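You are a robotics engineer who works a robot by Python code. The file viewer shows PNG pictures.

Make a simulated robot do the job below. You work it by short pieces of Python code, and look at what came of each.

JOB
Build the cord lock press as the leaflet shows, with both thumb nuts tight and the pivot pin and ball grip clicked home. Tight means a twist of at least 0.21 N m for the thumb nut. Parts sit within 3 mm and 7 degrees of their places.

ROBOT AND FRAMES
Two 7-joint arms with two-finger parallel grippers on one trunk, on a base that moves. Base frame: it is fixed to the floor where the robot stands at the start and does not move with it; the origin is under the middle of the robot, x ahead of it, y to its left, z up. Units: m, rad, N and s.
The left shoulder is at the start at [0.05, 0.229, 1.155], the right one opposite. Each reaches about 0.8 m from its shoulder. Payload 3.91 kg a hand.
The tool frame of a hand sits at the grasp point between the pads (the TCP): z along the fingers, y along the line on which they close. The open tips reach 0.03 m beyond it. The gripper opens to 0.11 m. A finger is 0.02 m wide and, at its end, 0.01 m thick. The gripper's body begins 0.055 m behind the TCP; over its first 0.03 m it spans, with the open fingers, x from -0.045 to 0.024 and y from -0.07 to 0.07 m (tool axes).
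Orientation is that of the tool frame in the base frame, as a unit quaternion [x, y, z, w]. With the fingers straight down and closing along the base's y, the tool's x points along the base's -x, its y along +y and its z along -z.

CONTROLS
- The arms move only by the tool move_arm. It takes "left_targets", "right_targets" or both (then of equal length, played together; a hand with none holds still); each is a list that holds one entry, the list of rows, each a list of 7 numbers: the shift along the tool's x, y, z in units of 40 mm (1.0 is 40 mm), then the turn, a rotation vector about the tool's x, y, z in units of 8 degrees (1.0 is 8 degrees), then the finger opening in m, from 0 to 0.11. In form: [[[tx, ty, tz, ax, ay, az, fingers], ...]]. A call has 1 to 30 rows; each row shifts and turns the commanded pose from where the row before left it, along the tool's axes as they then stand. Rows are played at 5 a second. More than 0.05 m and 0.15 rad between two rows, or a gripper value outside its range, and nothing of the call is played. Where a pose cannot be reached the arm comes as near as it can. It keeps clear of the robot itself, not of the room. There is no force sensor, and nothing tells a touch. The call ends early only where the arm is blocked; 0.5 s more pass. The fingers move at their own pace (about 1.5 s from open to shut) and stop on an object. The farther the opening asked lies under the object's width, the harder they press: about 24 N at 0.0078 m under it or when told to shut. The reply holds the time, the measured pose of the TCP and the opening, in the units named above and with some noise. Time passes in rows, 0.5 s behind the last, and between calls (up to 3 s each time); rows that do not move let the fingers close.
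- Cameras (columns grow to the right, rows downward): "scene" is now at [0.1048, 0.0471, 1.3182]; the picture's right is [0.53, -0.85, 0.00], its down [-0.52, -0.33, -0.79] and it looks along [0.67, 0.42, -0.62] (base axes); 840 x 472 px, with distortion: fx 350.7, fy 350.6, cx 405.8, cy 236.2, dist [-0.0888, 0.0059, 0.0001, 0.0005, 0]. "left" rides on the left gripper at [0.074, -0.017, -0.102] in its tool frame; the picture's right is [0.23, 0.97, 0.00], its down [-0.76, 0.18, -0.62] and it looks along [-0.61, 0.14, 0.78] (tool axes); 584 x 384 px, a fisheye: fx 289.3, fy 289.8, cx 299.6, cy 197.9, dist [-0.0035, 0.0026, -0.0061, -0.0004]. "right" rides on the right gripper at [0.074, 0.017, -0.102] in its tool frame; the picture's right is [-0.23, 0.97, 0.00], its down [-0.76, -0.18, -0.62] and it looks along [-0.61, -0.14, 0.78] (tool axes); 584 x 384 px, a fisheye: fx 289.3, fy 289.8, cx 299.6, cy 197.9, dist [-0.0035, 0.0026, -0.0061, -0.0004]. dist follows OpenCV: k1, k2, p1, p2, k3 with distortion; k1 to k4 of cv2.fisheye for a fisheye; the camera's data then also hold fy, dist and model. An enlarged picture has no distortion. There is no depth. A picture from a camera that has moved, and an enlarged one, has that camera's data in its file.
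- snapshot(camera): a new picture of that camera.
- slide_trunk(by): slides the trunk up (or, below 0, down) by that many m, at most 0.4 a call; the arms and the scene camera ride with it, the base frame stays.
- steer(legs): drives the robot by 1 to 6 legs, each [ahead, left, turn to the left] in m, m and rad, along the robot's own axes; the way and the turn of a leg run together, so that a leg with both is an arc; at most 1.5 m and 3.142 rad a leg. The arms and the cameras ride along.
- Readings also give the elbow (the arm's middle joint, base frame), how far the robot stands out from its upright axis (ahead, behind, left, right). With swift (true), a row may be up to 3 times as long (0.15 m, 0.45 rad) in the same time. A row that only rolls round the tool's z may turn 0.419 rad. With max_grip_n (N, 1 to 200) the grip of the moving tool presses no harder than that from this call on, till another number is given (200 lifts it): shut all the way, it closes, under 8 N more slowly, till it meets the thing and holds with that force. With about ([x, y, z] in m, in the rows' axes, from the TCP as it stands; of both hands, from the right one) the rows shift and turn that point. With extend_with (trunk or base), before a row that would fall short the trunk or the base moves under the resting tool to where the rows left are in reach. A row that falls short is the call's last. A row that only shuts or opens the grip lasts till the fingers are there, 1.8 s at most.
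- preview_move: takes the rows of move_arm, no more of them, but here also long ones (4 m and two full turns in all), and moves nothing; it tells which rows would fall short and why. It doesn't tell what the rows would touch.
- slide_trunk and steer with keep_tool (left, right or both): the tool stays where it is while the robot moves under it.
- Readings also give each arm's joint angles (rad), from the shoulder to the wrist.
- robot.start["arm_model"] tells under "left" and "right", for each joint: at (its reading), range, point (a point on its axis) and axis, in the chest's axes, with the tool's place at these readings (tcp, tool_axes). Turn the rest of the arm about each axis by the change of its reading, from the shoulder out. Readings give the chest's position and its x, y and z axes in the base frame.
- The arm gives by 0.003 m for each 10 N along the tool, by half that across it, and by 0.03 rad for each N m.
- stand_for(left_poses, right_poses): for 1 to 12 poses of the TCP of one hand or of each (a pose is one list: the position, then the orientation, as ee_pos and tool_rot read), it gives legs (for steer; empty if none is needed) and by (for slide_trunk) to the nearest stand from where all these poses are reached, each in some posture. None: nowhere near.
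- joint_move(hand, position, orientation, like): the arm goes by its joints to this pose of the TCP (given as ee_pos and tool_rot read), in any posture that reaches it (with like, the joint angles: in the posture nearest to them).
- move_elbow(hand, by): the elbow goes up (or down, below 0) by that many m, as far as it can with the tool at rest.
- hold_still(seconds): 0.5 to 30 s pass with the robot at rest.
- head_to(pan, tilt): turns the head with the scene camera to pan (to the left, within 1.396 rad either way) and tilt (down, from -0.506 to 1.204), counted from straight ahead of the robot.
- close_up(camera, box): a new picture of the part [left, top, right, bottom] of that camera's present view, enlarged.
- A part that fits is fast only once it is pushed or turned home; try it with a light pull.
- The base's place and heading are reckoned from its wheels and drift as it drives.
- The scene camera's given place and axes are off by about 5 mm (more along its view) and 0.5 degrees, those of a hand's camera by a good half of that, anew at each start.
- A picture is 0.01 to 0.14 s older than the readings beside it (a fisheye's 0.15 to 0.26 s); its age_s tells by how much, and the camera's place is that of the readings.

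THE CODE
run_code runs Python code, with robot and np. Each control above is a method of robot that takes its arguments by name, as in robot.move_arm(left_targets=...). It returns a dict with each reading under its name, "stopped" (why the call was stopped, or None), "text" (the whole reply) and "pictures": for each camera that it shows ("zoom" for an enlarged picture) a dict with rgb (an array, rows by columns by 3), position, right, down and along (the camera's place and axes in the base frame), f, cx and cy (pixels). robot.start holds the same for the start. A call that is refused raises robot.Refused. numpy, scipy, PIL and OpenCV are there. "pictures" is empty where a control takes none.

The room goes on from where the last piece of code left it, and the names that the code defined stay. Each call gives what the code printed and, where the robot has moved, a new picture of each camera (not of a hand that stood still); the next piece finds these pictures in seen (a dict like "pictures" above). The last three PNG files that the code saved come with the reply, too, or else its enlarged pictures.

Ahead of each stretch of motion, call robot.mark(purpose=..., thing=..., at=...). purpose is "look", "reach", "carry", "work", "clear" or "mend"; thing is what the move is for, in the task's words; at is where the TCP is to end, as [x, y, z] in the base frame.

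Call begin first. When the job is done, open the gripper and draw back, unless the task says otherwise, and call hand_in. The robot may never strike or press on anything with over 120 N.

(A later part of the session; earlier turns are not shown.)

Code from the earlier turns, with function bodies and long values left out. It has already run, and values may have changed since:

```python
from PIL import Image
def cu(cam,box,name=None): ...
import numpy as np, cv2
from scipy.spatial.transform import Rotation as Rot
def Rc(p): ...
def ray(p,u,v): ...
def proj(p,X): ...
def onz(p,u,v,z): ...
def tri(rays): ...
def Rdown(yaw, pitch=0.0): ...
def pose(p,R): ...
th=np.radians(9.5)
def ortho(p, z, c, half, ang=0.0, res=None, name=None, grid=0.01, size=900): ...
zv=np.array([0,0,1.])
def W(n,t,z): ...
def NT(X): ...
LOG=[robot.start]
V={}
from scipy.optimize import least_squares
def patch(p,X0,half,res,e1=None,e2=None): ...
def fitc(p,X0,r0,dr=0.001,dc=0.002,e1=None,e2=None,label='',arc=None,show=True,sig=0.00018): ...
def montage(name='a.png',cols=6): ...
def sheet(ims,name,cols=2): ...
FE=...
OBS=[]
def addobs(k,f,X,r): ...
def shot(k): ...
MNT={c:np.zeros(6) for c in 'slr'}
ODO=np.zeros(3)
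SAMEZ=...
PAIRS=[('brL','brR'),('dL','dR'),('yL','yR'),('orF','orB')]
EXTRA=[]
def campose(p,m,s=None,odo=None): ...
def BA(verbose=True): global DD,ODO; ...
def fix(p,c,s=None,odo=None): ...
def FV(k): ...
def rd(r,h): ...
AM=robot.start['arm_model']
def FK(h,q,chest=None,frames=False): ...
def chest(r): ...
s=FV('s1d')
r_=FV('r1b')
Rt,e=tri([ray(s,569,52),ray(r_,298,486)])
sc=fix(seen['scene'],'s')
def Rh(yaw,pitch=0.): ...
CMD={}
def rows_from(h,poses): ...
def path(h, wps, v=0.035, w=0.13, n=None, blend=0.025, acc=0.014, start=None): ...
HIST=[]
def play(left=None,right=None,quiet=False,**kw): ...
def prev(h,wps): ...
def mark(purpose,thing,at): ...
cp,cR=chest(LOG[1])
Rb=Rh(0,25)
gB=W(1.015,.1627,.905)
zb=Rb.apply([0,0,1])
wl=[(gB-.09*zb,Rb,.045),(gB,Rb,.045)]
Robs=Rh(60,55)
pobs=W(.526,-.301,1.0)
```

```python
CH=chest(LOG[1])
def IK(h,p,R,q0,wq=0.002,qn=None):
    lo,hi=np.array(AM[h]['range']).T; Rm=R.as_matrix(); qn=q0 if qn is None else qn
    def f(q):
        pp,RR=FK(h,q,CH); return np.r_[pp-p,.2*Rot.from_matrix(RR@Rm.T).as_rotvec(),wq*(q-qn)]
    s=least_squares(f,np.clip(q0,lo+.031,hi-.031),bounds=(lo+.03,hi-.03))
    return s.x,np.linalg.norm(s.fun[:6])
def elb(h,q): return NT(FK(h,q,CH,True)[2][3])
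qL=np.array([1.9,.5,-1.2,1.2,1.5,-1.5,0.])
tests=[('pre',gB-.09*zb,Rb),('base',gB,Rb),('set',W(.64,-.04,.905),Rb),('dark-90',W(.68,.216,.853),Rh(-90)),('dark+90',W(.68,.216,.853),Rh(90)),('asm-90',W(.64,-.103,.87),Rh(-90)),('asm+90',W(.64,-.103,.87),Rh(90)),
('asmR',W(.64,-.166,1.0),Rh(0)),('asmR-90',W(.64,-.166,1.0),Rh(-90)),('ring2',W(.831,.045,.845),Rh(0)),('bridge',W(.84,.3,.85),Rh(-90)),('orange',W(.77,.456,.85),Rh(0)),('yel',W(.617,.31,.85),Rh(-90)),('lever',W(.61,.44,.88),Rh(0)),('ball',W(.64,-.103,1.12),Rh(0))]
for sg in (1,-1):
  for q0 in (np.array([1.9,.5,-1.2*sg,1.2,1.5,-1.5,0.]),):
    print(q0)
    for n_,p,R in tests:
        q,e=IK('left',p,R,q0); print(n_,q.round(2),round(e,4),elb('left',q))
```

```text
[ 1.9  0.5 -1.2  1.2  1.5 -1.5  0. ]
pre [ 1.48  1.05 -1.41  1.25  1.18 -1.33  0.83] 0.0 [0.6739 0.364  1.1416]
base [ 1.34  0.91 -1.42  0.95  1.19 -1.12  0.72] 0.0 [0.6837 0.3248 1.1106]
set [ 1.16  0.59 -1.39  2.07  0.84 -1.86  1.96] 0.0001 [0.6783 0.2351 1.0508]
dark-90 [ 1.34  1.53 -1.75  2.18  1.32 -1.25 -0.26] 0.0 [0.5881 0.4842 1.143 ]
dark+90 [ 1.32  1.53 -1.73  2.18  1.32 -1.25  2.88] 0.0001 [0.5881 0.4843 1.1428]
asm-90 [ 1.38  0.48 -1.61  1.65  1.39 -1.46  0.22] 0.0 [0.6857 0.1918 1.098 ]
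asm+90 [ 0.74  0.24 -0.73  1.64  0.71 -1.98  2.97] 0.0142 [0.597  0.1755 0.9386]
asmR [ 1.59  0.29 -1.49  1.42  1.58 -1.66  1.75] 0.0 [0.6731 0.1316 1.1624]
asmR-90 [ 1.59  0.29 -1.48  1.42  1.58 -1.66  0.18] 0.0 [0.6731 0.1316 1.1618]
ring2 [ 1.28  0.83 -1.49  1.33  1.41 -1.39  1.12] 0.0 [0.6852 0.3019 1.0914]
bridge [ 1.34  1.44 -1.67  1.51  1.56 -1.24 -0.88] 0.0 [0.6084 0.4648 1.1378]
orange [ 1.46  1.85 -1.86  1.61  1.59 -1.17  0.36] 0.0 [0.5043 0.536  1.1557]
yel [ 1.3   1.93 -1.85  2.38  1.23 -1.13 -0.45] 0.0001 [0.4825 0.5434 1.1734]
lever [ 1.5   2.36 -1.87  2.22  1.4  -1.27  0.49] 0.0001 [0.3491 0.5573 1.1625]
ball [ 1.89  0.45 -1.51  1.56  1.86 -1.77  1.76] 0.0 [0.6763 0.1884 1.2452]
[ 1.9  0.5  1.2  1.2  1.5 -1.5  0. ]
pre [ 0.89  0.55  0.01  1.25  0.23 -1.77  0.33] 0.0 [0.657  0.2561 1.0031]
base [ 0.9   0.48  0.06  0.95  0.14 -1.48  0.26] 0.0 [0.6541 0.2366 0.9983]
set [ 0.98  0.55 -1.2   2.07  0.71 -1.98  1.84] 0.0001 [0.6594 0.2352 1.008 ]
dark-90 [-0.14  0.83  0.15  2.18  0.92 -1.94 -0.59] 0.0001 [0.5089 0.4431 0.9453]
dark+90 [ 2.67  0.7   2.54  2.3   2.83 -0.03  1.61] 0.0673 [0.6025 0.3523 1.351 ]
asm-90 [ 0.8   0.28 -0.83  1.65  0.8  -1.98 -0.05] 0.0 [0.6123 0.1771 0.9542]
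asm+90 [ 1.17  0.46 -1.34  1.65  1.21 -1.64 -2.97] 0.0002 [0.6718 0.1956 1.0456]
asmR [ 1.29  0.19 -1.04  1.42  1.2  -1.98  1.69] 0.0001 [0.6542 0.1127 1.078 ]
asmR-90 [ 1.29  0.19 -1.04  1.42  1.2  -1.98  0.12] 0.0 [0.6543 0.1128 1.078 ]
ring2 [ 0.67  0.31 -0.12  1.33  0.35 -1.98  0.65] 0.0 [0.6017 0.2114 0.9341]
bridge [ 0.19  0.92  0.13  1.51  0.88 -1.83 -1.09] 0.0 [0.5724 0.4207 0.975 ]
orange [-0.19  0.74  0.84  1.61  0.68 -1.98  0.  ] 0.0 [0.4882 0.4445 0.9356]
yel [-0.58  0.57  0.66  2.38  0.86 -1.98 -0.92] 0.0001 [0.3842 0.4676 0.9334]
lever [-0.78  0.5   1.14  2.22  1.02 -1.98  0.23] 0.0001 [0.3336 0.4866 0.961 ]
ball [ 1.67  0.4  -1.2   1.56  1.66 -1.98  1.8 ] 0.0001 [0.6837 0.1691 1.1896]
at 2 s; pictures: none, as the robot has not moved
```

```python
def jpath(h,q1,N=8):
    q0=np.array(LOG[-1][h+'_joint angles'])
    for u in np.linspace(0,1,N+1):
        p,R,pts=FK(h,q0+u*(q1-q0),CH,True); print('%.2f'%u,'tcp',NT(p),'z',NT(R[:,2]),'elb',NT(pts[3]))
pre=gB-.10*zb
qpre,e=IK('left',pre,Rb,np.array([1.5,1.05,-1.5,1.25,1.3,-1.3,.8])); print(qpre,e); jpath('left',qpre)
Rpin=Rh(90,45)
for q0 in ([1.3,.6,-1.3,1.5,-1.3,1.5,-2.5],[1.3,.6,-1.3,1.5,1.7,-1.5,0.5],[1.,.8,-1.,1.5,-1.,1.,2.5]):
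    print(q0)
    for n_,p,R in (('obs',pobs,Robs),('obsflip',W(.526,-.301,.95),Rh(60,100)*Rot.from_euler('z',np.pi)),('pin',W(.64,-.15,.98),Rpin),('pin2',W(.64,-.22,.98),Rpin),('pinflip',W(.64,-.15,.98),Rh(90,60)*Rot.from_euler('z',np.pi)),('hold',W(.64,-.103,1.06),Rh(30,40)),('pickpin',W(.772,.24,.87),Rh(30,60)),('pickpinflip',W(.772,.24,.87),Rh(30,60)*Rot.from_euler('z',np.pi))):
        q,e=IK('right',p,R,np.array(q0)); print(n_,q.round(2),round(e,4),elb('right',q))
```

```text
[ 1.5539  1.0644 -1.4985  1.2735  1.2226 -1.3269  0.8485] 3.5335157358168135e-06
0.00 tcp [0.7943 0.2286 1.1067] z [-0.0011  0.0015 -1.    ] elb [0.5921 0.4492 1.2713]
0.12 tcp [0.8204 0.2818 1.0898] z [ 0.0535 -0.0548 -0.9971] elb [0.576  0.4775 1.2436]
0.25 tcp [0.8395 0.3169 1.0585] z [ 0.086  -0.1027 -0.991 ] elb [0.5694 0.4933 1.2089]
0.38 tcp [0.8564 0.3284 1.0199] z [ 0.1037 -0.1393 -0.9848] elb [0.5732 0.4958 1.1732]
0.50 tcp [0.8743 0.3163 0.9832] z [ 0.1177 -0.1587 -0.9803] elb [0.5866 0.4855 1.1425]
0.62 tcp [0.8946 0.2855 0.9571] z [ 0.1426 -0.1552 -0.9775] elb [0.6073 0.4642 1.1223]
0.75 tcp [0.9179 0.244  0.9482] z [ 0.1944 -0.1257 -0.9728] elb [0.6315 0.435  1.1163]
0.88 tcp [0.9441 0.2005 0.9602] z [ 0.2864 -0.0721 -0.9554] elb [0.6548 0.4015 1.1265]
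1.00 tcp [0.9727 0.1627 0.9956] z [ 0.4226 -0.     -0.9063] elb [0.6727 0.3675 1.1526]
[1.3, 0.6, -1.3, 1.5, -1.3, 1.5, -2.5]
obs [ 2.02  0.69 -2.54  1.58 -2.83 -0.89 -2.05] 0.0375 [ 0.2024 -0.4127  1.2467]
obsflip [ 0.78  0.76 -1.04  1.27 -0.25  1.29 -1.86] 0.0 [ 0.1506 -0.3906  0.9926]
pin [ 1.95  0.01 -2.54  1.15 -2.83 -1.13 -2.01] 0.0209 [ 0.3692 -0.2882  1.2551]
pin2 [ 1.84  0.1  -2.54  0.95 -2.83 -1.31 -2.07] 0.0414 [ 0.3604 -0.3162  1.222 ]
pinflip [ 1.29  0.21 -1.29  1.   -0.88  1.47 -1.48] 0.0 [ 0.34   -0.3345  1.0733]
hold [ 1.48  0.33 -1.3   1.78 -1.82  1.16 -2.82] 0.0 [ 0.3226 -0.3643  1.1313]
pickpin [ 0.91 -0.37 -1.57  1.12 -2.83  0.45 -2.43] 0.0846 [ 0.3804 -0.1459  0.9804]
pickpinflip [ 0.9  -0.37 -1.57  1.12  0.28 -0.45 -2.41] 0.0846 [ 0.38   -0.1456  0.9797]
[1.3, 0.6, -1.3, 1.5, 1.7, -1.5, 0.5]
obs [ 0.95  0.81 -0.81  1.62  1.98 -1.35 -1.04] 0.0 [ 0.158  -0.4112  1.0343]
obsflip [ 0.74  0.74 -0.97  1.27  2.83 -1.3   1.32] 0.0 [ 0.1499 -0.3856  0.9846]
pin [ 1.24  0.17 -1.08  1.1   1.84 -1.58 -1.29] 0.0001 [ 0.3463 -0.323   1.0625]
pin2 [ 1.28  0.2  -1.07  0.91  1.86 -1.69 -1.47] 0.0001 [ 0.3423 -0.3334  1.0767]
pinflip [ 1.27  0.21 -1.25  1.    2.22 -1.49  1.67] 0.0 [ 0.34   -0.3326  1.0684]
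hold [ 1.45  0.32 -1.27  1.78  1.3  -1.19  0.31] 0.0 [ 0.3238 -0.3623  1.1229]
pickpin [ 0.9  -0.37 -1.57  1.12  0.29 -0.45  0.73] 0.0846 [ 0.38   -0.1456  0.9797]
pickpinflip [ 0.77 -0.37 -1.36  1.02  0.88 -0.36  2.97] 0.0983 [ 0.3623 -0.1338  0.9555]
[1.0, 0.8, -1.0, 1.5, -1.0, 1.0, 2.5]
obs [ 1.06  0.86 -0.98  1.62 -1.06  1.26  2.05] 0.0 [ 0.1521 -0.421   1.0588]
obsflip [ 1.6   0.74 -2.54  1.73  1.18  1.15  2.97] 0.1177 [ 0.2031 -0.4269  1.1443]
pin [ 1.31  0.2  -1.22  1.1  -1.17  1.51  1.82] 0.0001 [ 0.345  -0.3321  1.0811]
pin2 [ 1.34  0.22 -1.2   0.91 -1.16  1.63  1.65] 0.0001 [ 0.3405 -0.3399  1.0907]
pinflip [ 2.02  0.22 -2.54  1.83  1.41  0.45  2.97] 0.1423 [ 0.3226 -0.3341  1.2722]
hold [ 2.37  0.09 -2.34  1.78 -0.6   0.26  2.97] 0.0001 [ 0.3021 -0.2674  1.3662]
pickpin [ 0.77 -0.37 -1.36  1.02 -2.26  0.36  2.97] 0.0983 [ 0.3623 -0.1338  0.9555]
pickpinflip [ 0.77 -0.37 -1.36  1.02  0.88 -0.36  2.97] 0.0983 [ 0.3621 -0.1337  0.9553]
at 2 s; pictures: none, as the robot has not moved
```

```python
Robs=Rh(60,100)*Rot.from_euler('z',np.pi); pobs=W(.5215,-.308,.945)
prev('right',[(pobs,Robs)])
pre=gB-.15*zb
qpre,e=IK('left',pre,Rb,np.array([1.5,1.1,-1.5,1.4,1.3,-1.3,.8])); print(qpre,e); jpath('left',qpre)
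im=cu('scene',[80,100,330,280]); lp=fix(im,'s'); 
ll=fix(seen['left'],'l')
print('leaflet bottom right',NT(onz(sc,281,259,.811)),'bottom left',NT(onz(sc,104,262,.811)))
s0=fix(robot.start['pictures']['scene'],'s',None,ODO)
print('top left',NT(tri([ray(s0,314,69),ray(sc,90,119)])[0]))
```

```text
every row is in reach
[ 1.6331  1.1031 -1.4701  1.3754  1.2327 -1.4483  0.8761] 4.977474000835445e-06
0.00 tcp [0.7943 0.2286 1.1067] z [-0.0011  0.0015 -1.    ] elb [0.5921 0.4492 1.2713]
0.12 tcp [0.8164 0.2804 1.0942] z [ 0.0525 -0.0464 -0.9975] elb [0.5751 0.4775 1.2454]
0.25 tcp [0.8324 0.3136 1.0683] z [ 0.0834 -0.091  -0.9923] elb [0.5677 0.4938 1.2121]
0.38 tcp [0.8472 0.3235 1.036 ] z [ 0.1005 -0.1278 -0.9867] elb [0.571  0.497  1.1778]
0.50 tcp [0.8638 0.3108 1.0062] z [ 0.1155 -0.1495 -0.982 ] elb [0.5842 0.4878 1.1486]
0.62 tcp [0.883  0.2803 0.9873] z [ 0.1423 -0.1491 -0.9785] elb [0.6046 0.468  1.1301]
0.75 tcp [0.9045 0.24   0.9849] z [ 0.196  -0.123  -0.9729] elb [0.6284 0.4407 1.1259]
0.88 tcp [0.9277 0.1982 1.0022] z [ 0.2885 -0.0719 -0.9548] elb [0.651  0.4096 1.138 ]
1.00 tcp [0.9516 0.1627 1.0409] z [ 0.4226 -0.     -0.9063] elb [0.6676 0.3788 1.1658]
leaflet bottom right [0.9093 0.3179 0.811 ] bottom left [0.9145 0.7383 0.811 ]
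top left [1.1463 0.7957 1.0628]
at 2 s; pictures: scene, 060_zoom.png
```

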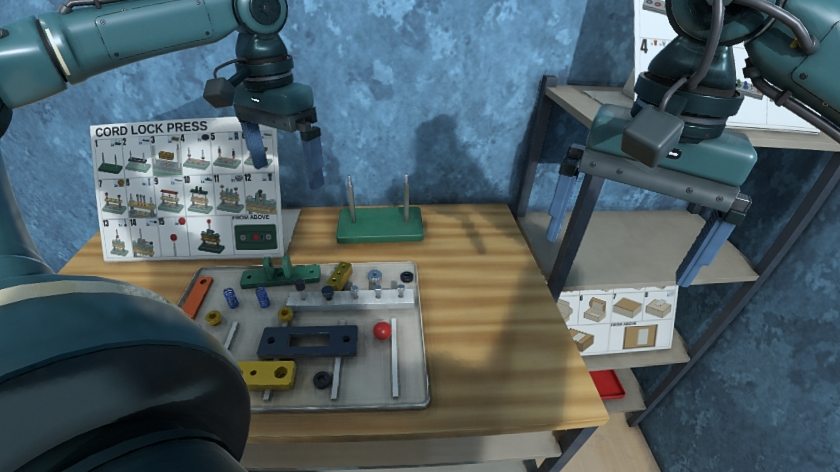

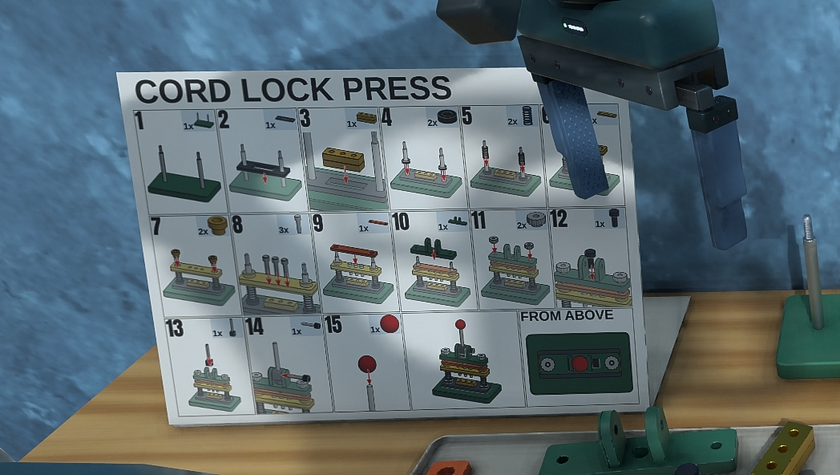

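```python
def jmove(h,p,R,like):
    r=robot.joint_move(hand=h,position=[float(x) for x in p],orientation=[float(x) for x in R.as_quat()],like=[float(x) for x in like]); LOG.append(r)
    CMD[h][0]=np.array(p);CMD[h][1]=R; pp,RR=rd(r,h); HIST.append((h,CMD[h][0],R,pp,RR))
    print('t=%.1f'%r['clock'],r['stopped'],'err mm',(NT(pp-p)*1e3).round(1),'rot',(NT((RR*R.inv()).as_rotvec())*1e3).round(0),r[h+'_joint angles'],r['chest position']); return r
mark('reach','base of the press, by its left post',gB)
r=jmove('left',pre,Rb,qpre)
```

```text
t=6.5 None err mm [ 0.   0.2 -0.2] rot [-1. -2.  2.] [1.566, 1.096, -1.375, 1.37, 1.196, -1.473, 0.866] [0.1958, 0.1238, 1.1545]
at 7 s; pictures: scene, left
```

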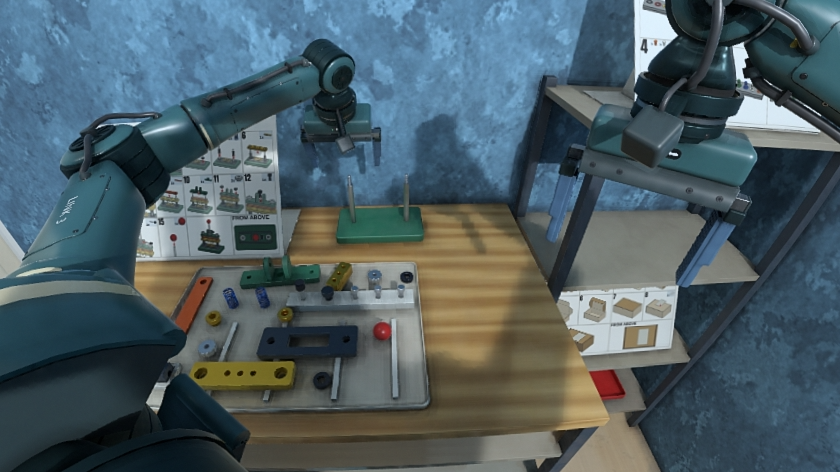

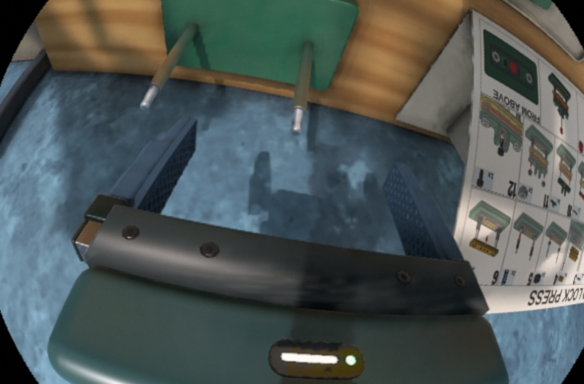

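```python
V['l2a']=cu('left',[240,20,360,140]); V['l2b']=cu('left',[120,10,240,130])
V['l2c']=cu('left',[140,105,240,205]); V['l2d']=cu('left',[360,145,460,245])
def dots(im,p,X,col=(255,0,255),r=2):
    for u,v in proj(p,X):
        if np.isfinite(u) and abs(u)<5000 and abs(v)<5000: cv2.circle(im,(int(round(u*8)),int(round(v*8))),r*8,col,-1,cv2.LINE_AA,3)
    return im
def T2W(h,X): return CMD[h][0]+CMD[h][1].apply(np.array(X,float))
ims=[]
for k in ('l2a','l2b','l2c','l2d'):
    im=V[k]['rgb'].copy(); p=FV(k)
    dots(im,p,[W(1.015,t,z) for t in (.1627,.0378) for z in (.831,.931,.955)])
    dots(im,p,T2W('left',[[x,y,z] for x in (-.01,.01) for y in (-.055,.055) for z in (.03,0)]),(0,255,0))
    ims.append(im)
sheet(ims,'a.png')
V['s2a']=cu('scene',[140,320,300,410],'b.png')
```

```text
at 7 s; pictures: a.png, b.png
```

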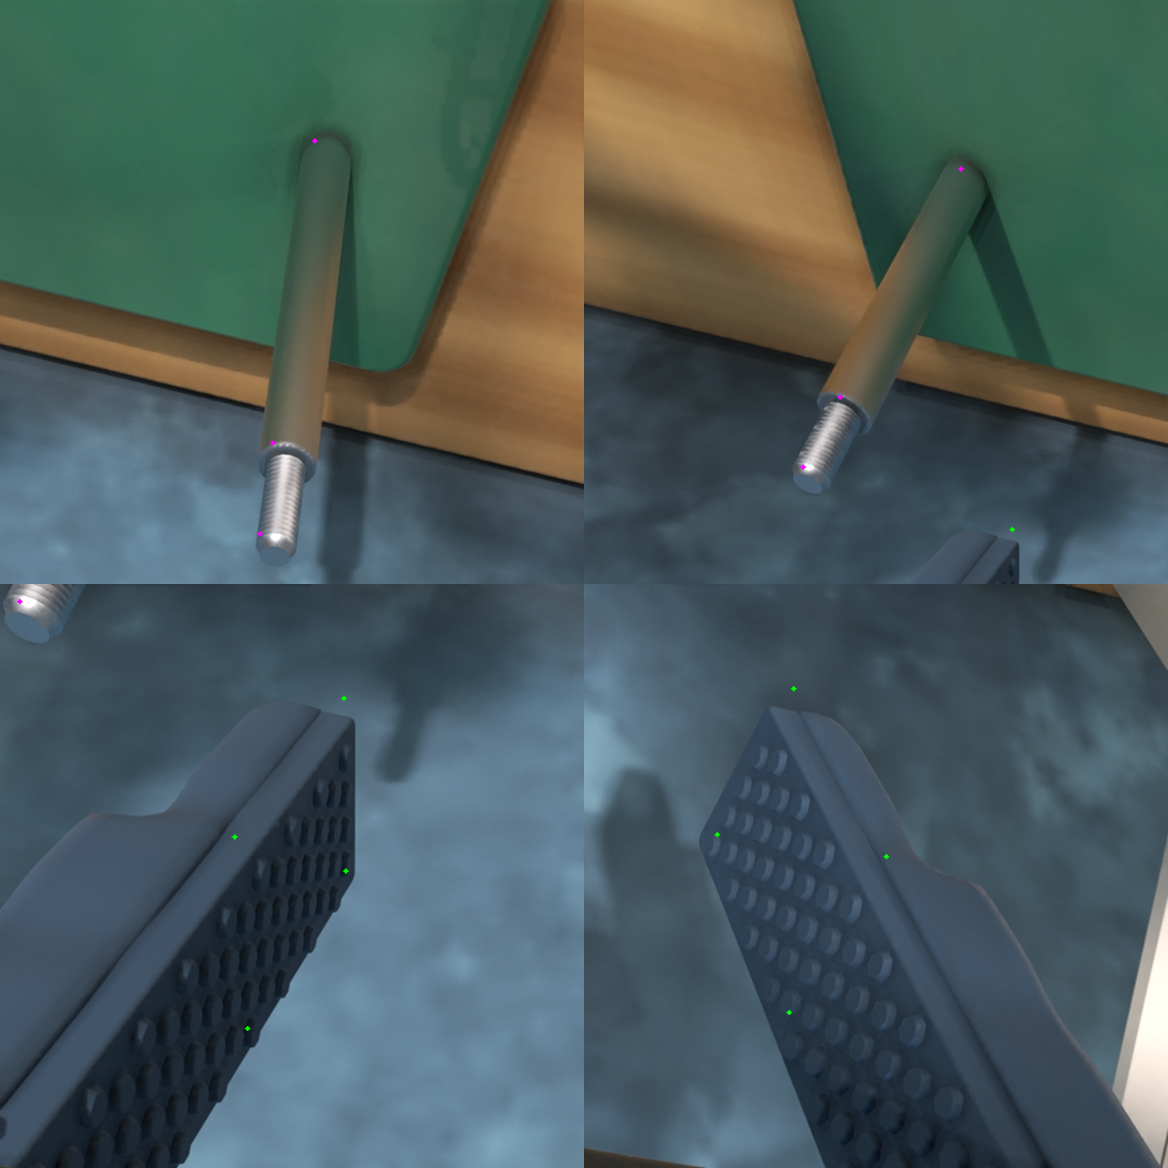

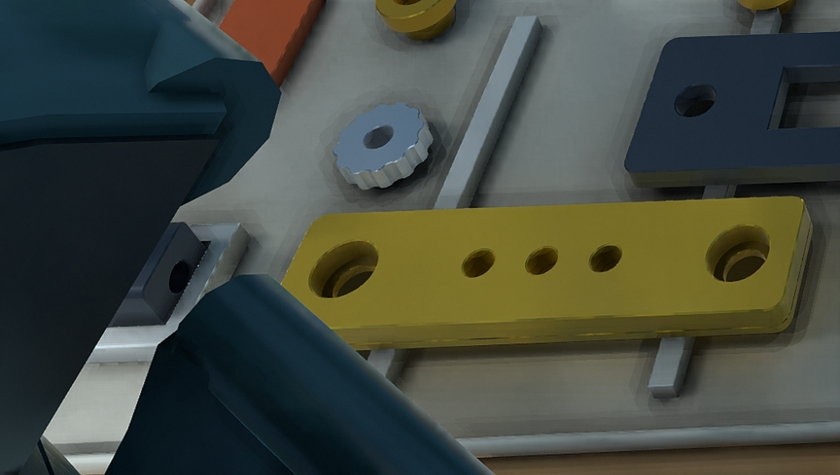

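```python
def addpx(k,f,u,v):
    p=V[k]; OBS.append((k,f,Rc(p).T@ray(p,u,v)[1],0))
FE.update(tipL=(.003,.955),tipR=(.003,.955),shL=(.006,.931),shR=(.006,.931))
for k,f,uv in (('l2a','tipL',(275,556)),('l2b','tipR',(225,483))):
    X,r=fitc(V[k],onz(V[k],*uv,.955),.003,dr=.0006,dc=.001,label=k+f); addobs(k,f,X,r)
for k,f,uv in (('l2a','shL',(287,462)),('l2b','shR',(260,412))):
    X,r=fitc(V[k],onz(V[k],*uv,.931),.0055,dr=.0007,dc=.001,label=k+f)
V['s2b']=cu('scene',[330,165,430,225])
for k,f,uv in (('s2b','tipL',None),('s2b','tipR',None)):
    pass
montage('a.png')
Image.fromarray(cv2.resize(V['s2b']['rgb'][40:300,100:740],None,fx=2,fy=2,interpolation=cv2.INTER_CUBIC)).save('b.png')
GM={'l':[],'r':[]}
for i,r in enumerate(LOG[:2]):
    for h,k in (('left','l%da'%i),('right','r%da'%i)):
        for p,R in (rd(r,h),(lambda a:(a[0],Rot.from_matrix(a[1])))(FK(h,r[h+'_joint angles'],chest(r)))):
            GM[h[0]].append((R.inv().apply(V[k]['position']-p),R.inv()*Rot.from_matrix(Rc(V[k]))))
p,R,_=CMD['left']; GM['l'].append((R.inv().apply(V['l2a']['position']-p),R.inv()*Rot.from_matrix(Rc(V['l2a']))))
for g in GM['l']: print(g[0],g[1].as_rotvec())
```

```text
[ 0.0754 -0.0157 -0.1002] [-0.5686 -0.4476  1.2884]
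[ 0.0748 -0.0159 -0.1011] [-0.5685 -0.452   1.2857]
[ 0.0747 -0.016  -0.1024] [-0.5685 -0.4491  1.2884]
[ 0.0766 -0.0157 -0.103 ] [-0.5677 -0.4527  1.2876]
[ 0.0737 -0.0152 -0.1011] [-0.566  -0.4514  1.2874]
at 7 s; pictures: a.png, b.png
```

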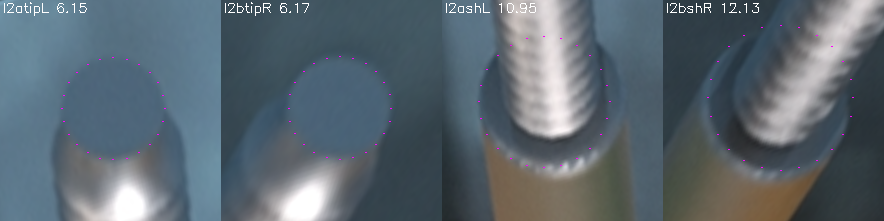

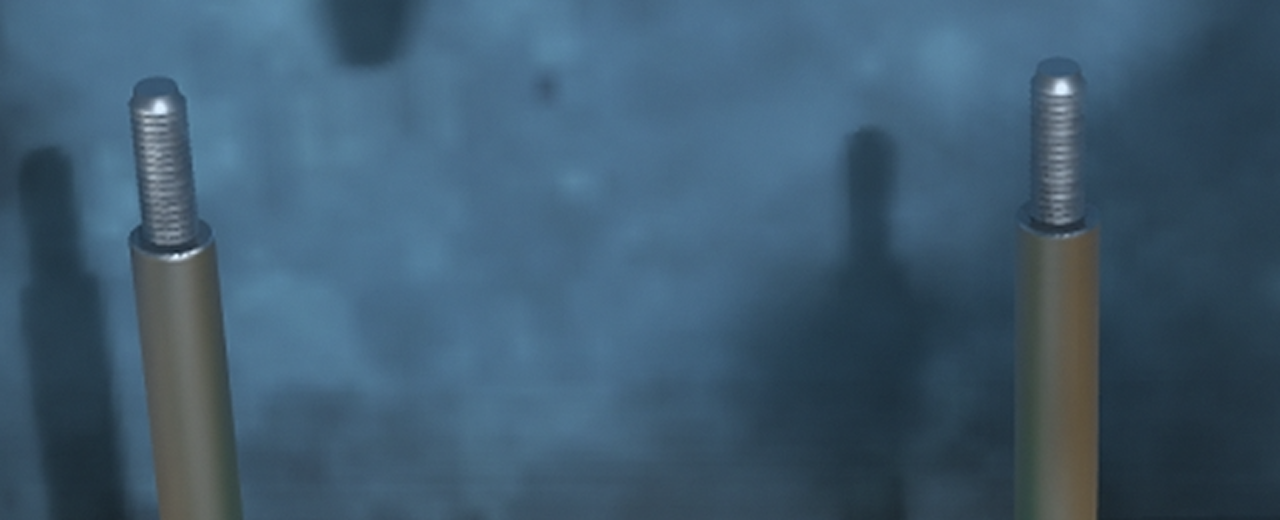

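```python
addpx('s2b','tipL',177.3,82.8); addpx('s2b','tipR',628.3,73.3)
SAMEZ.append(('tipL','tipR')); PAIRS.append(('tipL','tipR'))
V['r2c']=cu('right',[140,140,240,240]); V['r2d']=cu('right',[370,100,470,200])
sheet([cv2.resize(V['r2c']['rgb'][50:350,200:500],None,fx=2,fy=2),cv2.resize(V['r2d']['rgb'][50:350,100:400],None,fx=2,fy=2),cv2.resize(V['l2c']['rgb'][50:350,200:500],None,fx=2,fy=2),cv2.resize(V['l2d']['rgb'][50:350,50:350],None,fx=2,fy=2)],'a.png')
p,R,_=CMD['right']; GM['r'].append((R.inv().apply(V['r2c']['position']-p),R.inv()*Rot.from_matrix(Rc(V['r2c']))))
for g in GM['r']: print(g[0],g[1].as_rotvec())
```

```text
[ 0.0715  0.0174 -0.1054] [-0.4776 -0.6037  1.7236]
[ 0.0733  0.017  -0.1055] [-0.4767 -0.6043  1.7235]
[ 0.0732  0.0169 -0.1045] [-0.4781 -0.6021  1.722 ]
[ 0.0753  0.0172 -0.1053] [-0.4777 -0.6025  1.7219]
[ 0.0736  0.0173 -0.1052] [-0.4788 -0.6025  1.7228]
at 7 s; pictures: a.png
```

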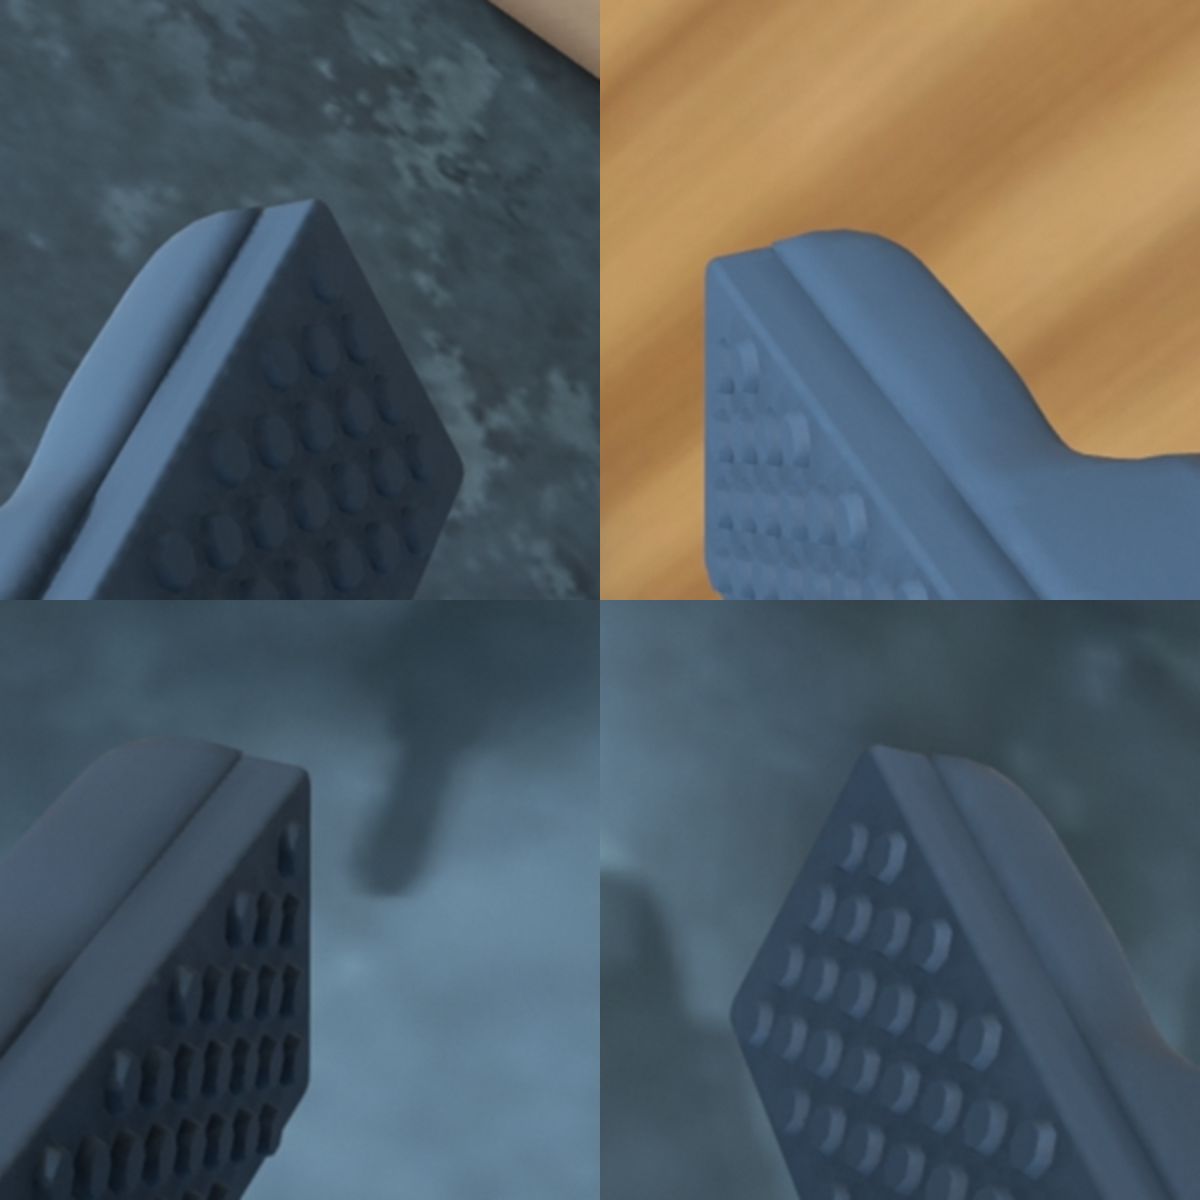

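```python
FING=[('r2c',358.75,148.25,1,-1),('r2c',433.25,285.25,-1,-1),('r2d',152.75,180.25,1,1),('r2d',152.75,335.75,-1,1),('l2c',354.75,133.75,1,-1),('l2c',354.75,292.75,-1,-1),('l2d',186.75,120.75,1,1),('l2d',114.25,257.75,-1,1)]
FD=[(k[0],Rc(V[k]).T@ray(V[k],u,v)[1],sx,sy) for k,u,v,sx,sy in FING]
def Gm(c): return np.mean([g[0] for g in GM[c]],0),Rot.concatenate([g[1] for g in GM[c]]).mean().as_matrix()
GG={c:Gm(c) for c in 'lr'}
def fingres(g,m,dd):
    def lin(nu):
        out=[]
        for c,d,sx,sy in FD:
            mm=m['slr'.index(c)]; o,R=GG[c]; o=o+R@mm[:3]; R=R@Rot.from_rotvec(mm[3:]).as_matrix()
            out.append(np.cross(np.array([sx*nu[0],sy*nu[1],nu[2]])-o,R@d)/.0003)
        return np.r_[np.ravel(out),(nu-[.01,.0554,.0298])/[.0004,.0005,.0006]]
    n0=np.array([.01,.0554,.0298]); r0=lin(n0); J=np.array([(lin(n0+1e-3*e)-r0)/1e-3 for e in np.eye(3)]).T
    dn=-np.linalg.lstsq(J,r0,rcond=None)[0]; fingres.nu=n0+dn
    return r0+J@dn
EXTRA[:]=[fingres]
BA(); print(fingres.nu)
for c in 'lr': print(c,GG[c][0]+GG[c][1]@MNT[c][:3])
```

```text
cost 23.430443279619382 n 86 rms mm 0.17704741169034063 D 0.12400792650967139 0.00036644034352422664 odo [-0.0005 -0.0005 -0.0019]
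s [-7.8 -1.9 -0.8  6.  -0.4 -3.3] [1.4 1.5 1.4 2.1 2.  1.6]
l [-0.1  1.6 -3.9  1.2  1.9 -0.7] [0.5 0.6 1.2 2.5 2.6 1.6]
r [ 0.5 -2.6  0.6  0.4  3.1 -5.8] [0.3 0.5 1.2 1.9 1.7 1.4]
[('s1c', 'ring1', np.float64(0.5)), ('r1b', 'pu3', np.float64(0.5)), ('r1b', 'pu2', np.float64(0.5)), ('s0b', 'bu2', np.float64(0.4)), ('l1b', 'pu2', np.float64(0.4))]
('l', 0) [ 0.1  0.1  0.1  0.  -0.2  0.1]
('l', 1) [-0.4  0.4 -0.3  0.6  0.2 -0.5]
('l', 2) [-0.2 -0.2 -0.3 -0.   0.2 -0.1]
('r', 0) [ 0.   0.  -0.1 -0.3 -0.   0.2]
('r', 1) [ 0.4 -0.5  0.3  0.2 -0.3 -0.1]
('s', 0) [-0.1 -0.1 -0.  -0.7  0.3 -0.3]
('s', 1) [ 0.   0.1 -0.2  0.2  0.   0.1]
('s', 2) [ 0.2  0.2  0.3  0.3 -0.8  0.3]
brL [0.8324 0.3641 0.8346] [1.2 1.1 1.7]
brR [0.8435 0.2406 0.8346] [1.2 0.9 1.7]
bu1 [0.7301 0.3986 0.8395] [1.1 1.1 1.6]
bu2 [0.734  0.2692 0.8395] [1.  0.9 1.6]
dL [0.6769 0.2805 0.8384] [1.  0.9 1.6]
dR [0.6763 0.1565 0.8384] [1.  0.8 1.7]
die1 [0.8074 0.1892 0.8445] [1.1 0.8 1.6]
die2 [0.826  0.182  0.8445] [1.2 0.8 1.6]
die3 [0.8446 0.1747 0.8445] [1.2 0.8 1.6]
nut1 [0.669  0.3875 0.8356] [1.1 1.1 1.7]
nut2 [0.8291 0.1129 0.8356] [1.2 0.8 1.7]
orB [0.8276 0.4583 0.829 ] [1.2 1.5 1.8]
orF [0.7036 0.4565 0.829 ] [1.1 1.4 1.8]
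plg [0.7695 0.196  0.8582] [1.1 0.8 1.7]
pu1 [0.7697 0.1467 0.861 ] [1.1 0.7 1.6]
pu2 [0.7693 0.1048 0.861 ] [1.1 0.7 1.6]
pu3 [0.7694 0.063  0.8611] [1.1 0.7 1.6]
ring1 [0.6104 0.1899 0.8297] [0.9 0.9 1.7]
ring2 [0.8288 0.049  0.8297] [1.6 0.8 1.7]
tipL [1.009  0.1659 0.9629] [1.5 0.8 1.3]
tipR [1.0092 0.0419 0.9629] [1.5 0.8 1.3]
y1 [0.6154 0.332  0.8425] [1.  1.  1.6]
y2 [0.6154 0.3121 0.8425] [1.  1.  1.6]
y3 [0.6153 0.2921 0.8425] [0.9 0.9 1.6]
yL [0.6157 0.374  0.8425] [1.  1.1 1.6]
yR [0.6152 0.25   0.8425] [0.9 0.9 1.6]
[0.0097 0.0551 0.03  ]
l [ 0.0762 -0.0161 -0.1056]
r [ 0.0749  0.018  -0.1031]
at 7 s; pictures: none, as the robot has not moved
```

```python
gB=W(1.009,.1659,.912)
pobs=W(.5215,-.308,.95)
ql=path('left',[(gB-.08*zb,Rb,.045),(gB,Rb,.045)],v=.025)
qr=path('right',[(pobs,Robs,.11)],w=.14)
print(len(ql),len(qr))
mark('reach','base of the press, by its left post',gB)
r=play(left=ql,right=qr)
```

```text
7 18
t=10.4 left cmd [1.009  0.1659 0.912 ] err mm [0.2 1.4 0.2] rot mrad [-2.  2.  2.] w 0.0449 q [1.36, 0.939, -1.445, 0.991, 1.203, -1.127, 0.74]
t=10.4 right cmd [ 0.5215 -0.308   0.95  ] err mm [0.8 0.4 1.3] rot mrad [ 0. -4. -3.] w 0.1101 q [0.754, 0.752, -0.993, 1.248, -0.284, 1.321, -1.843]
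at 10 s; pictures: scene, right, left
```

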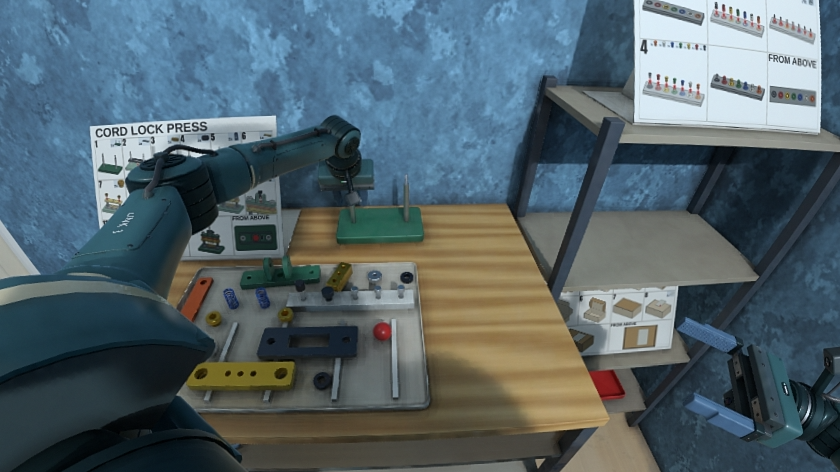

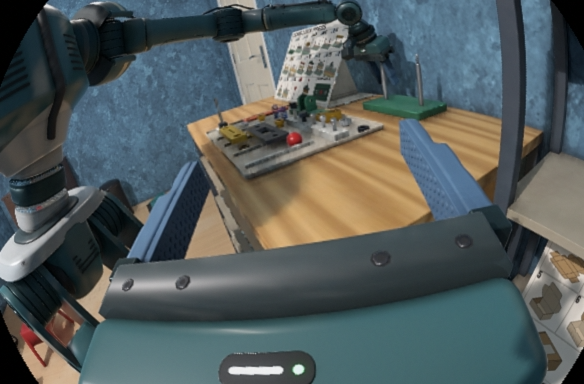

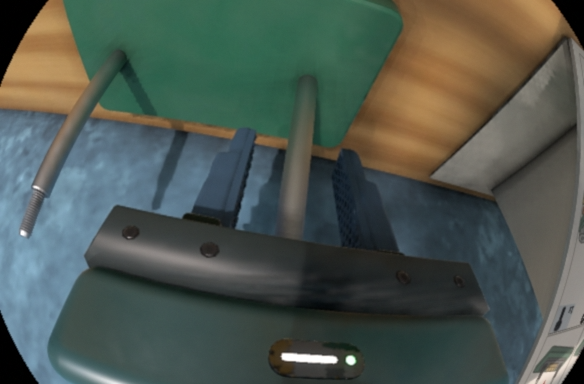

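```python
V['l3a']=cu('left',[0,170,90,260]); V['l3b']=cu('left',[250,40,360,150])
V['r3a']=cu('right',[345,30,455,140]); V['r3b']=cu('right',[200,85,310,195]); V['r3c']=cu('right',[275,75,385,185])
def grip(h,w,**kw):
    return play(**{h:[(CMD[h][0],CMD[h][1],w)]},**kw)
r=grip('left',0.)
mark('carry','base of the press, to the free area beside the tray',W(.64,-.041,.912))
r=play(left=path('left',[(gB+.012*zv,)],v=.006,acc=.004))
a=cu('scene',[315,165,445,250],'a.png'); b=cu('right',[345,30,455,140],'b.png')
```

```text
t=11.4 left cmd [1.009  0.1659 0.912 ] err mm [-0.1  1.  -0.7] rot mrad [0. 1. 0.] w 0.0118 q [1.36, 0.937, -1.447, 0.991, 1.201, -1.129, 0.74]
t=12.2 left cmd [1.009  0.1659 0.924 ] err mm [ -0.    1.  -12.6] rot mrad [ 1.  3. -2.] w 0.0118 q [1.363, 0.942, -1.443, 1.002, 1.199, -1.138, 0.745]
at 12 s; pictures: scene, left, a.png, b.png
```

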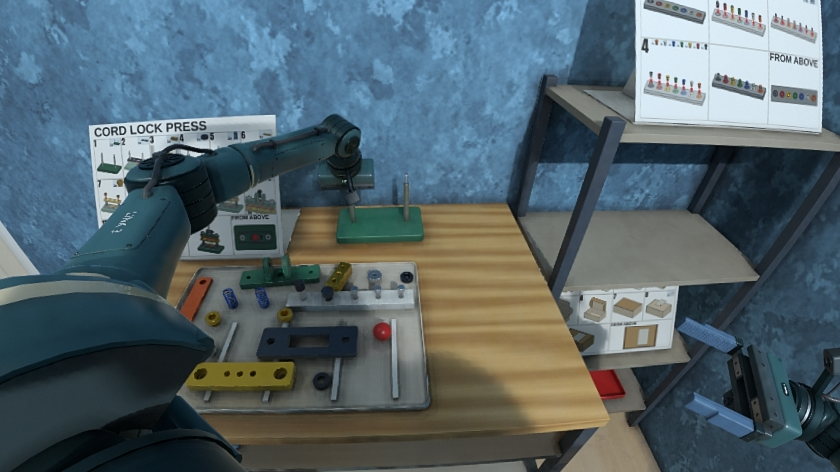

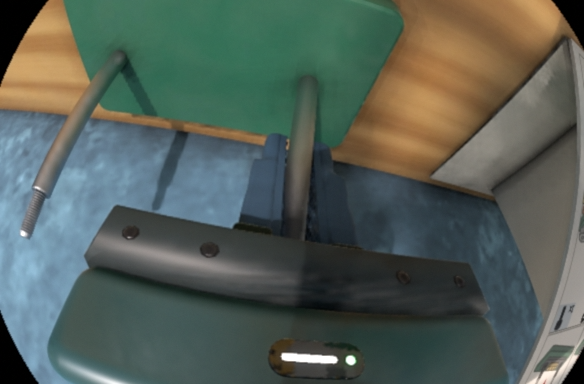

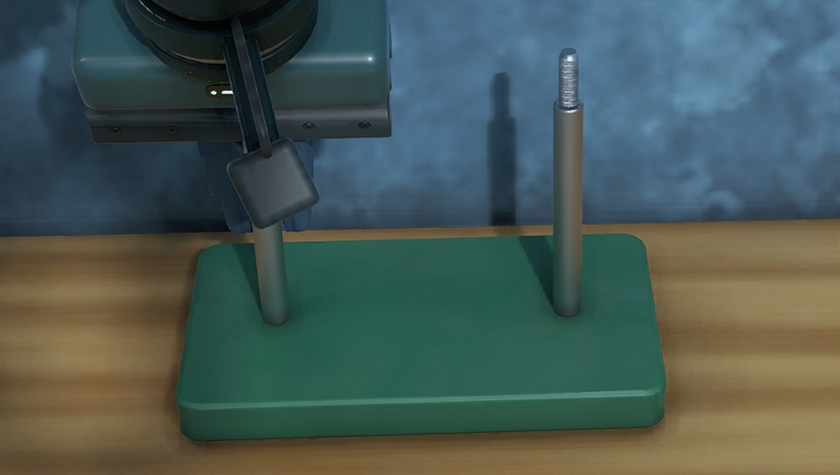

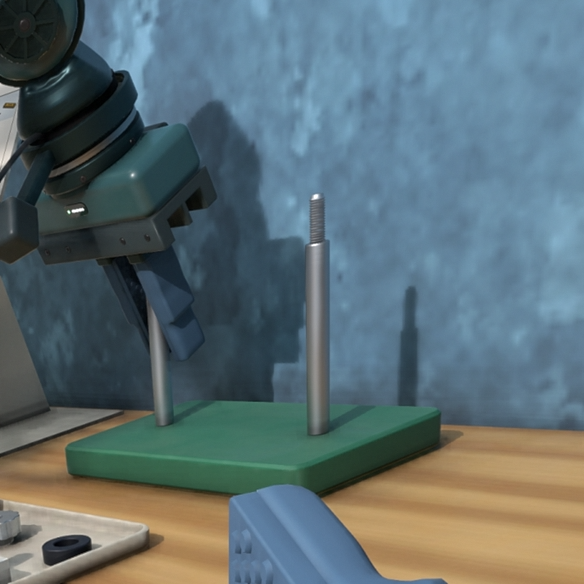

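```python
A=V['r3a']['rgb'].astype(int);B=b['rgb'].astype(int)
sheet([V['r3a']['rgb'],np.clip(128+2*(A-B),0,255).astype(np.uint8)],'a.png')
for r in LOG[-4:]: print(r['chest position'],r['trunk travel left (down, up)'],r['left_ee_pos'],r['right_ee_pos'])
print(V['r3a']['position'],b['position'],V['s1d']['position'],a['position'])
```

```text
[0.1958, 0.1238, 1.1545] [-0.375, 0.128] [0.9117, 0.3177, 1.0407] [0.5762, -0.0408, 1.1372]
[0.1945, 0.1235, 1.1561] [-0.375, 0.128] [0.9677, 0.3316, 0.9122] [0.5659, -0.2172, 0.9513]
[0.1946, 0.1235, 1.1561] [-0.375, 0.128] [0.9675, 0.3311, 0.9113] [0.566, -0.217, 0.9517]
[0.1975, 0.1258, 1.1547] [-0.375, 0.128] [0.9676, 0.3311, 0.9114] [0.5674, -0.2178, 0.9505]
[ 0.5422 -0.3303  1.0064] [ 0.5437 -0.3305  1.0062] [0.3097 0.122  1.3181] [0.3121 0.1223 1.3188]
at 12 s; pictures: a.png
```

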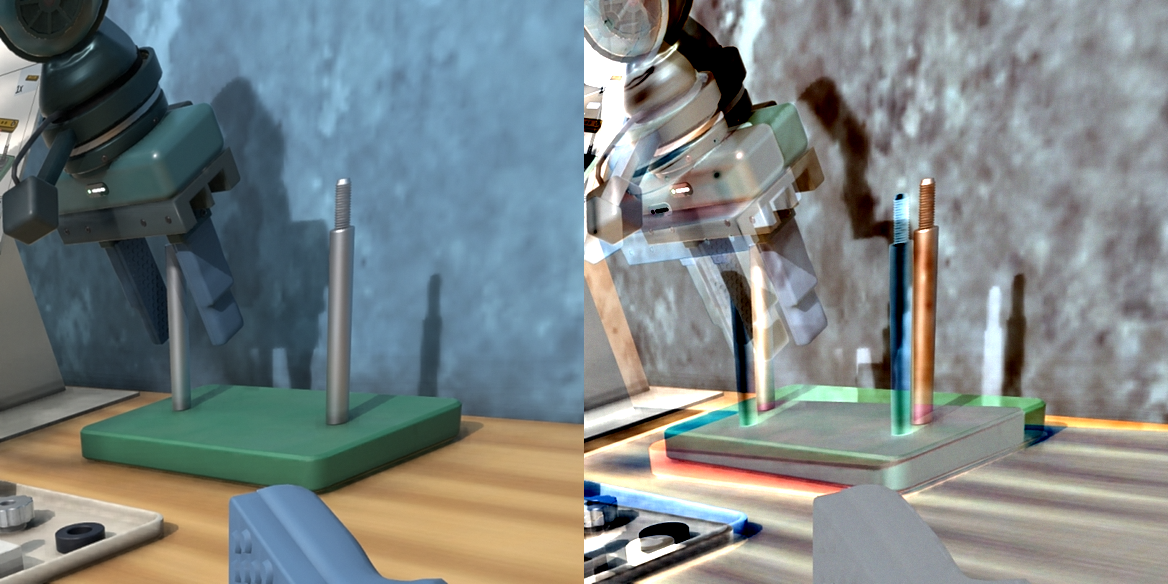

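```python
mark('clear','base of the press, which is fixed',gB-.15*zb)
q=[(gB+.004*zv,Rb,0.),(gB,Rb,0.),(gB,Rb,.045)]
r=play(left=q)
```

```text
t=13.4 left cmd [1.009  0.1659 0.912 ] err mm [ 0.2  1.1 -0.6] rot mrad [-0. -3.  0.] w 0.0449 q [1.354, 0.937, -1.438, 0.993, 1.194, -1.129, 0.742]
at 13 s; pictures: scene, left
```

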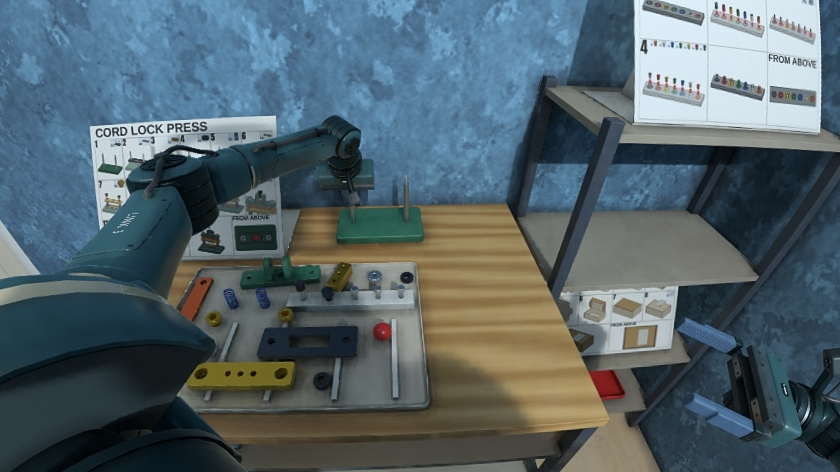

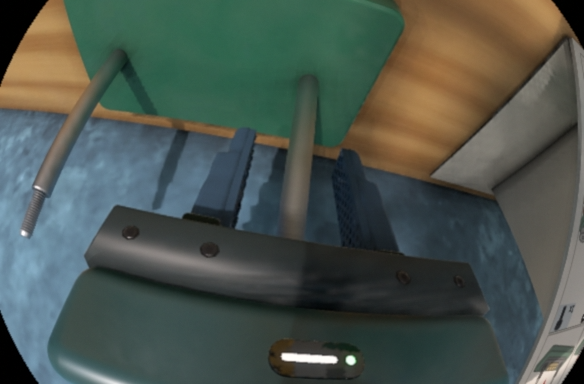

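```python
r=robot.snapshot(camera='right'); PR4=r['pictures']['right']
Image.fromarray(cv2.resize(PR4['rgb'],None,fx=2.2,fy=2.2,interpolation=cv2.INTER_CUBIC)).save('a.png')
b=cu('right',[20,130,280,384],'b.png')
c=cu('scene',[440,380,700,472],'c.png')
print(LOG[-1]['stands out'])
```

```text
[0.647, 0.295, 0.563, 0.499]
at 13 s; pictures: a.png, b.png, c.png
```

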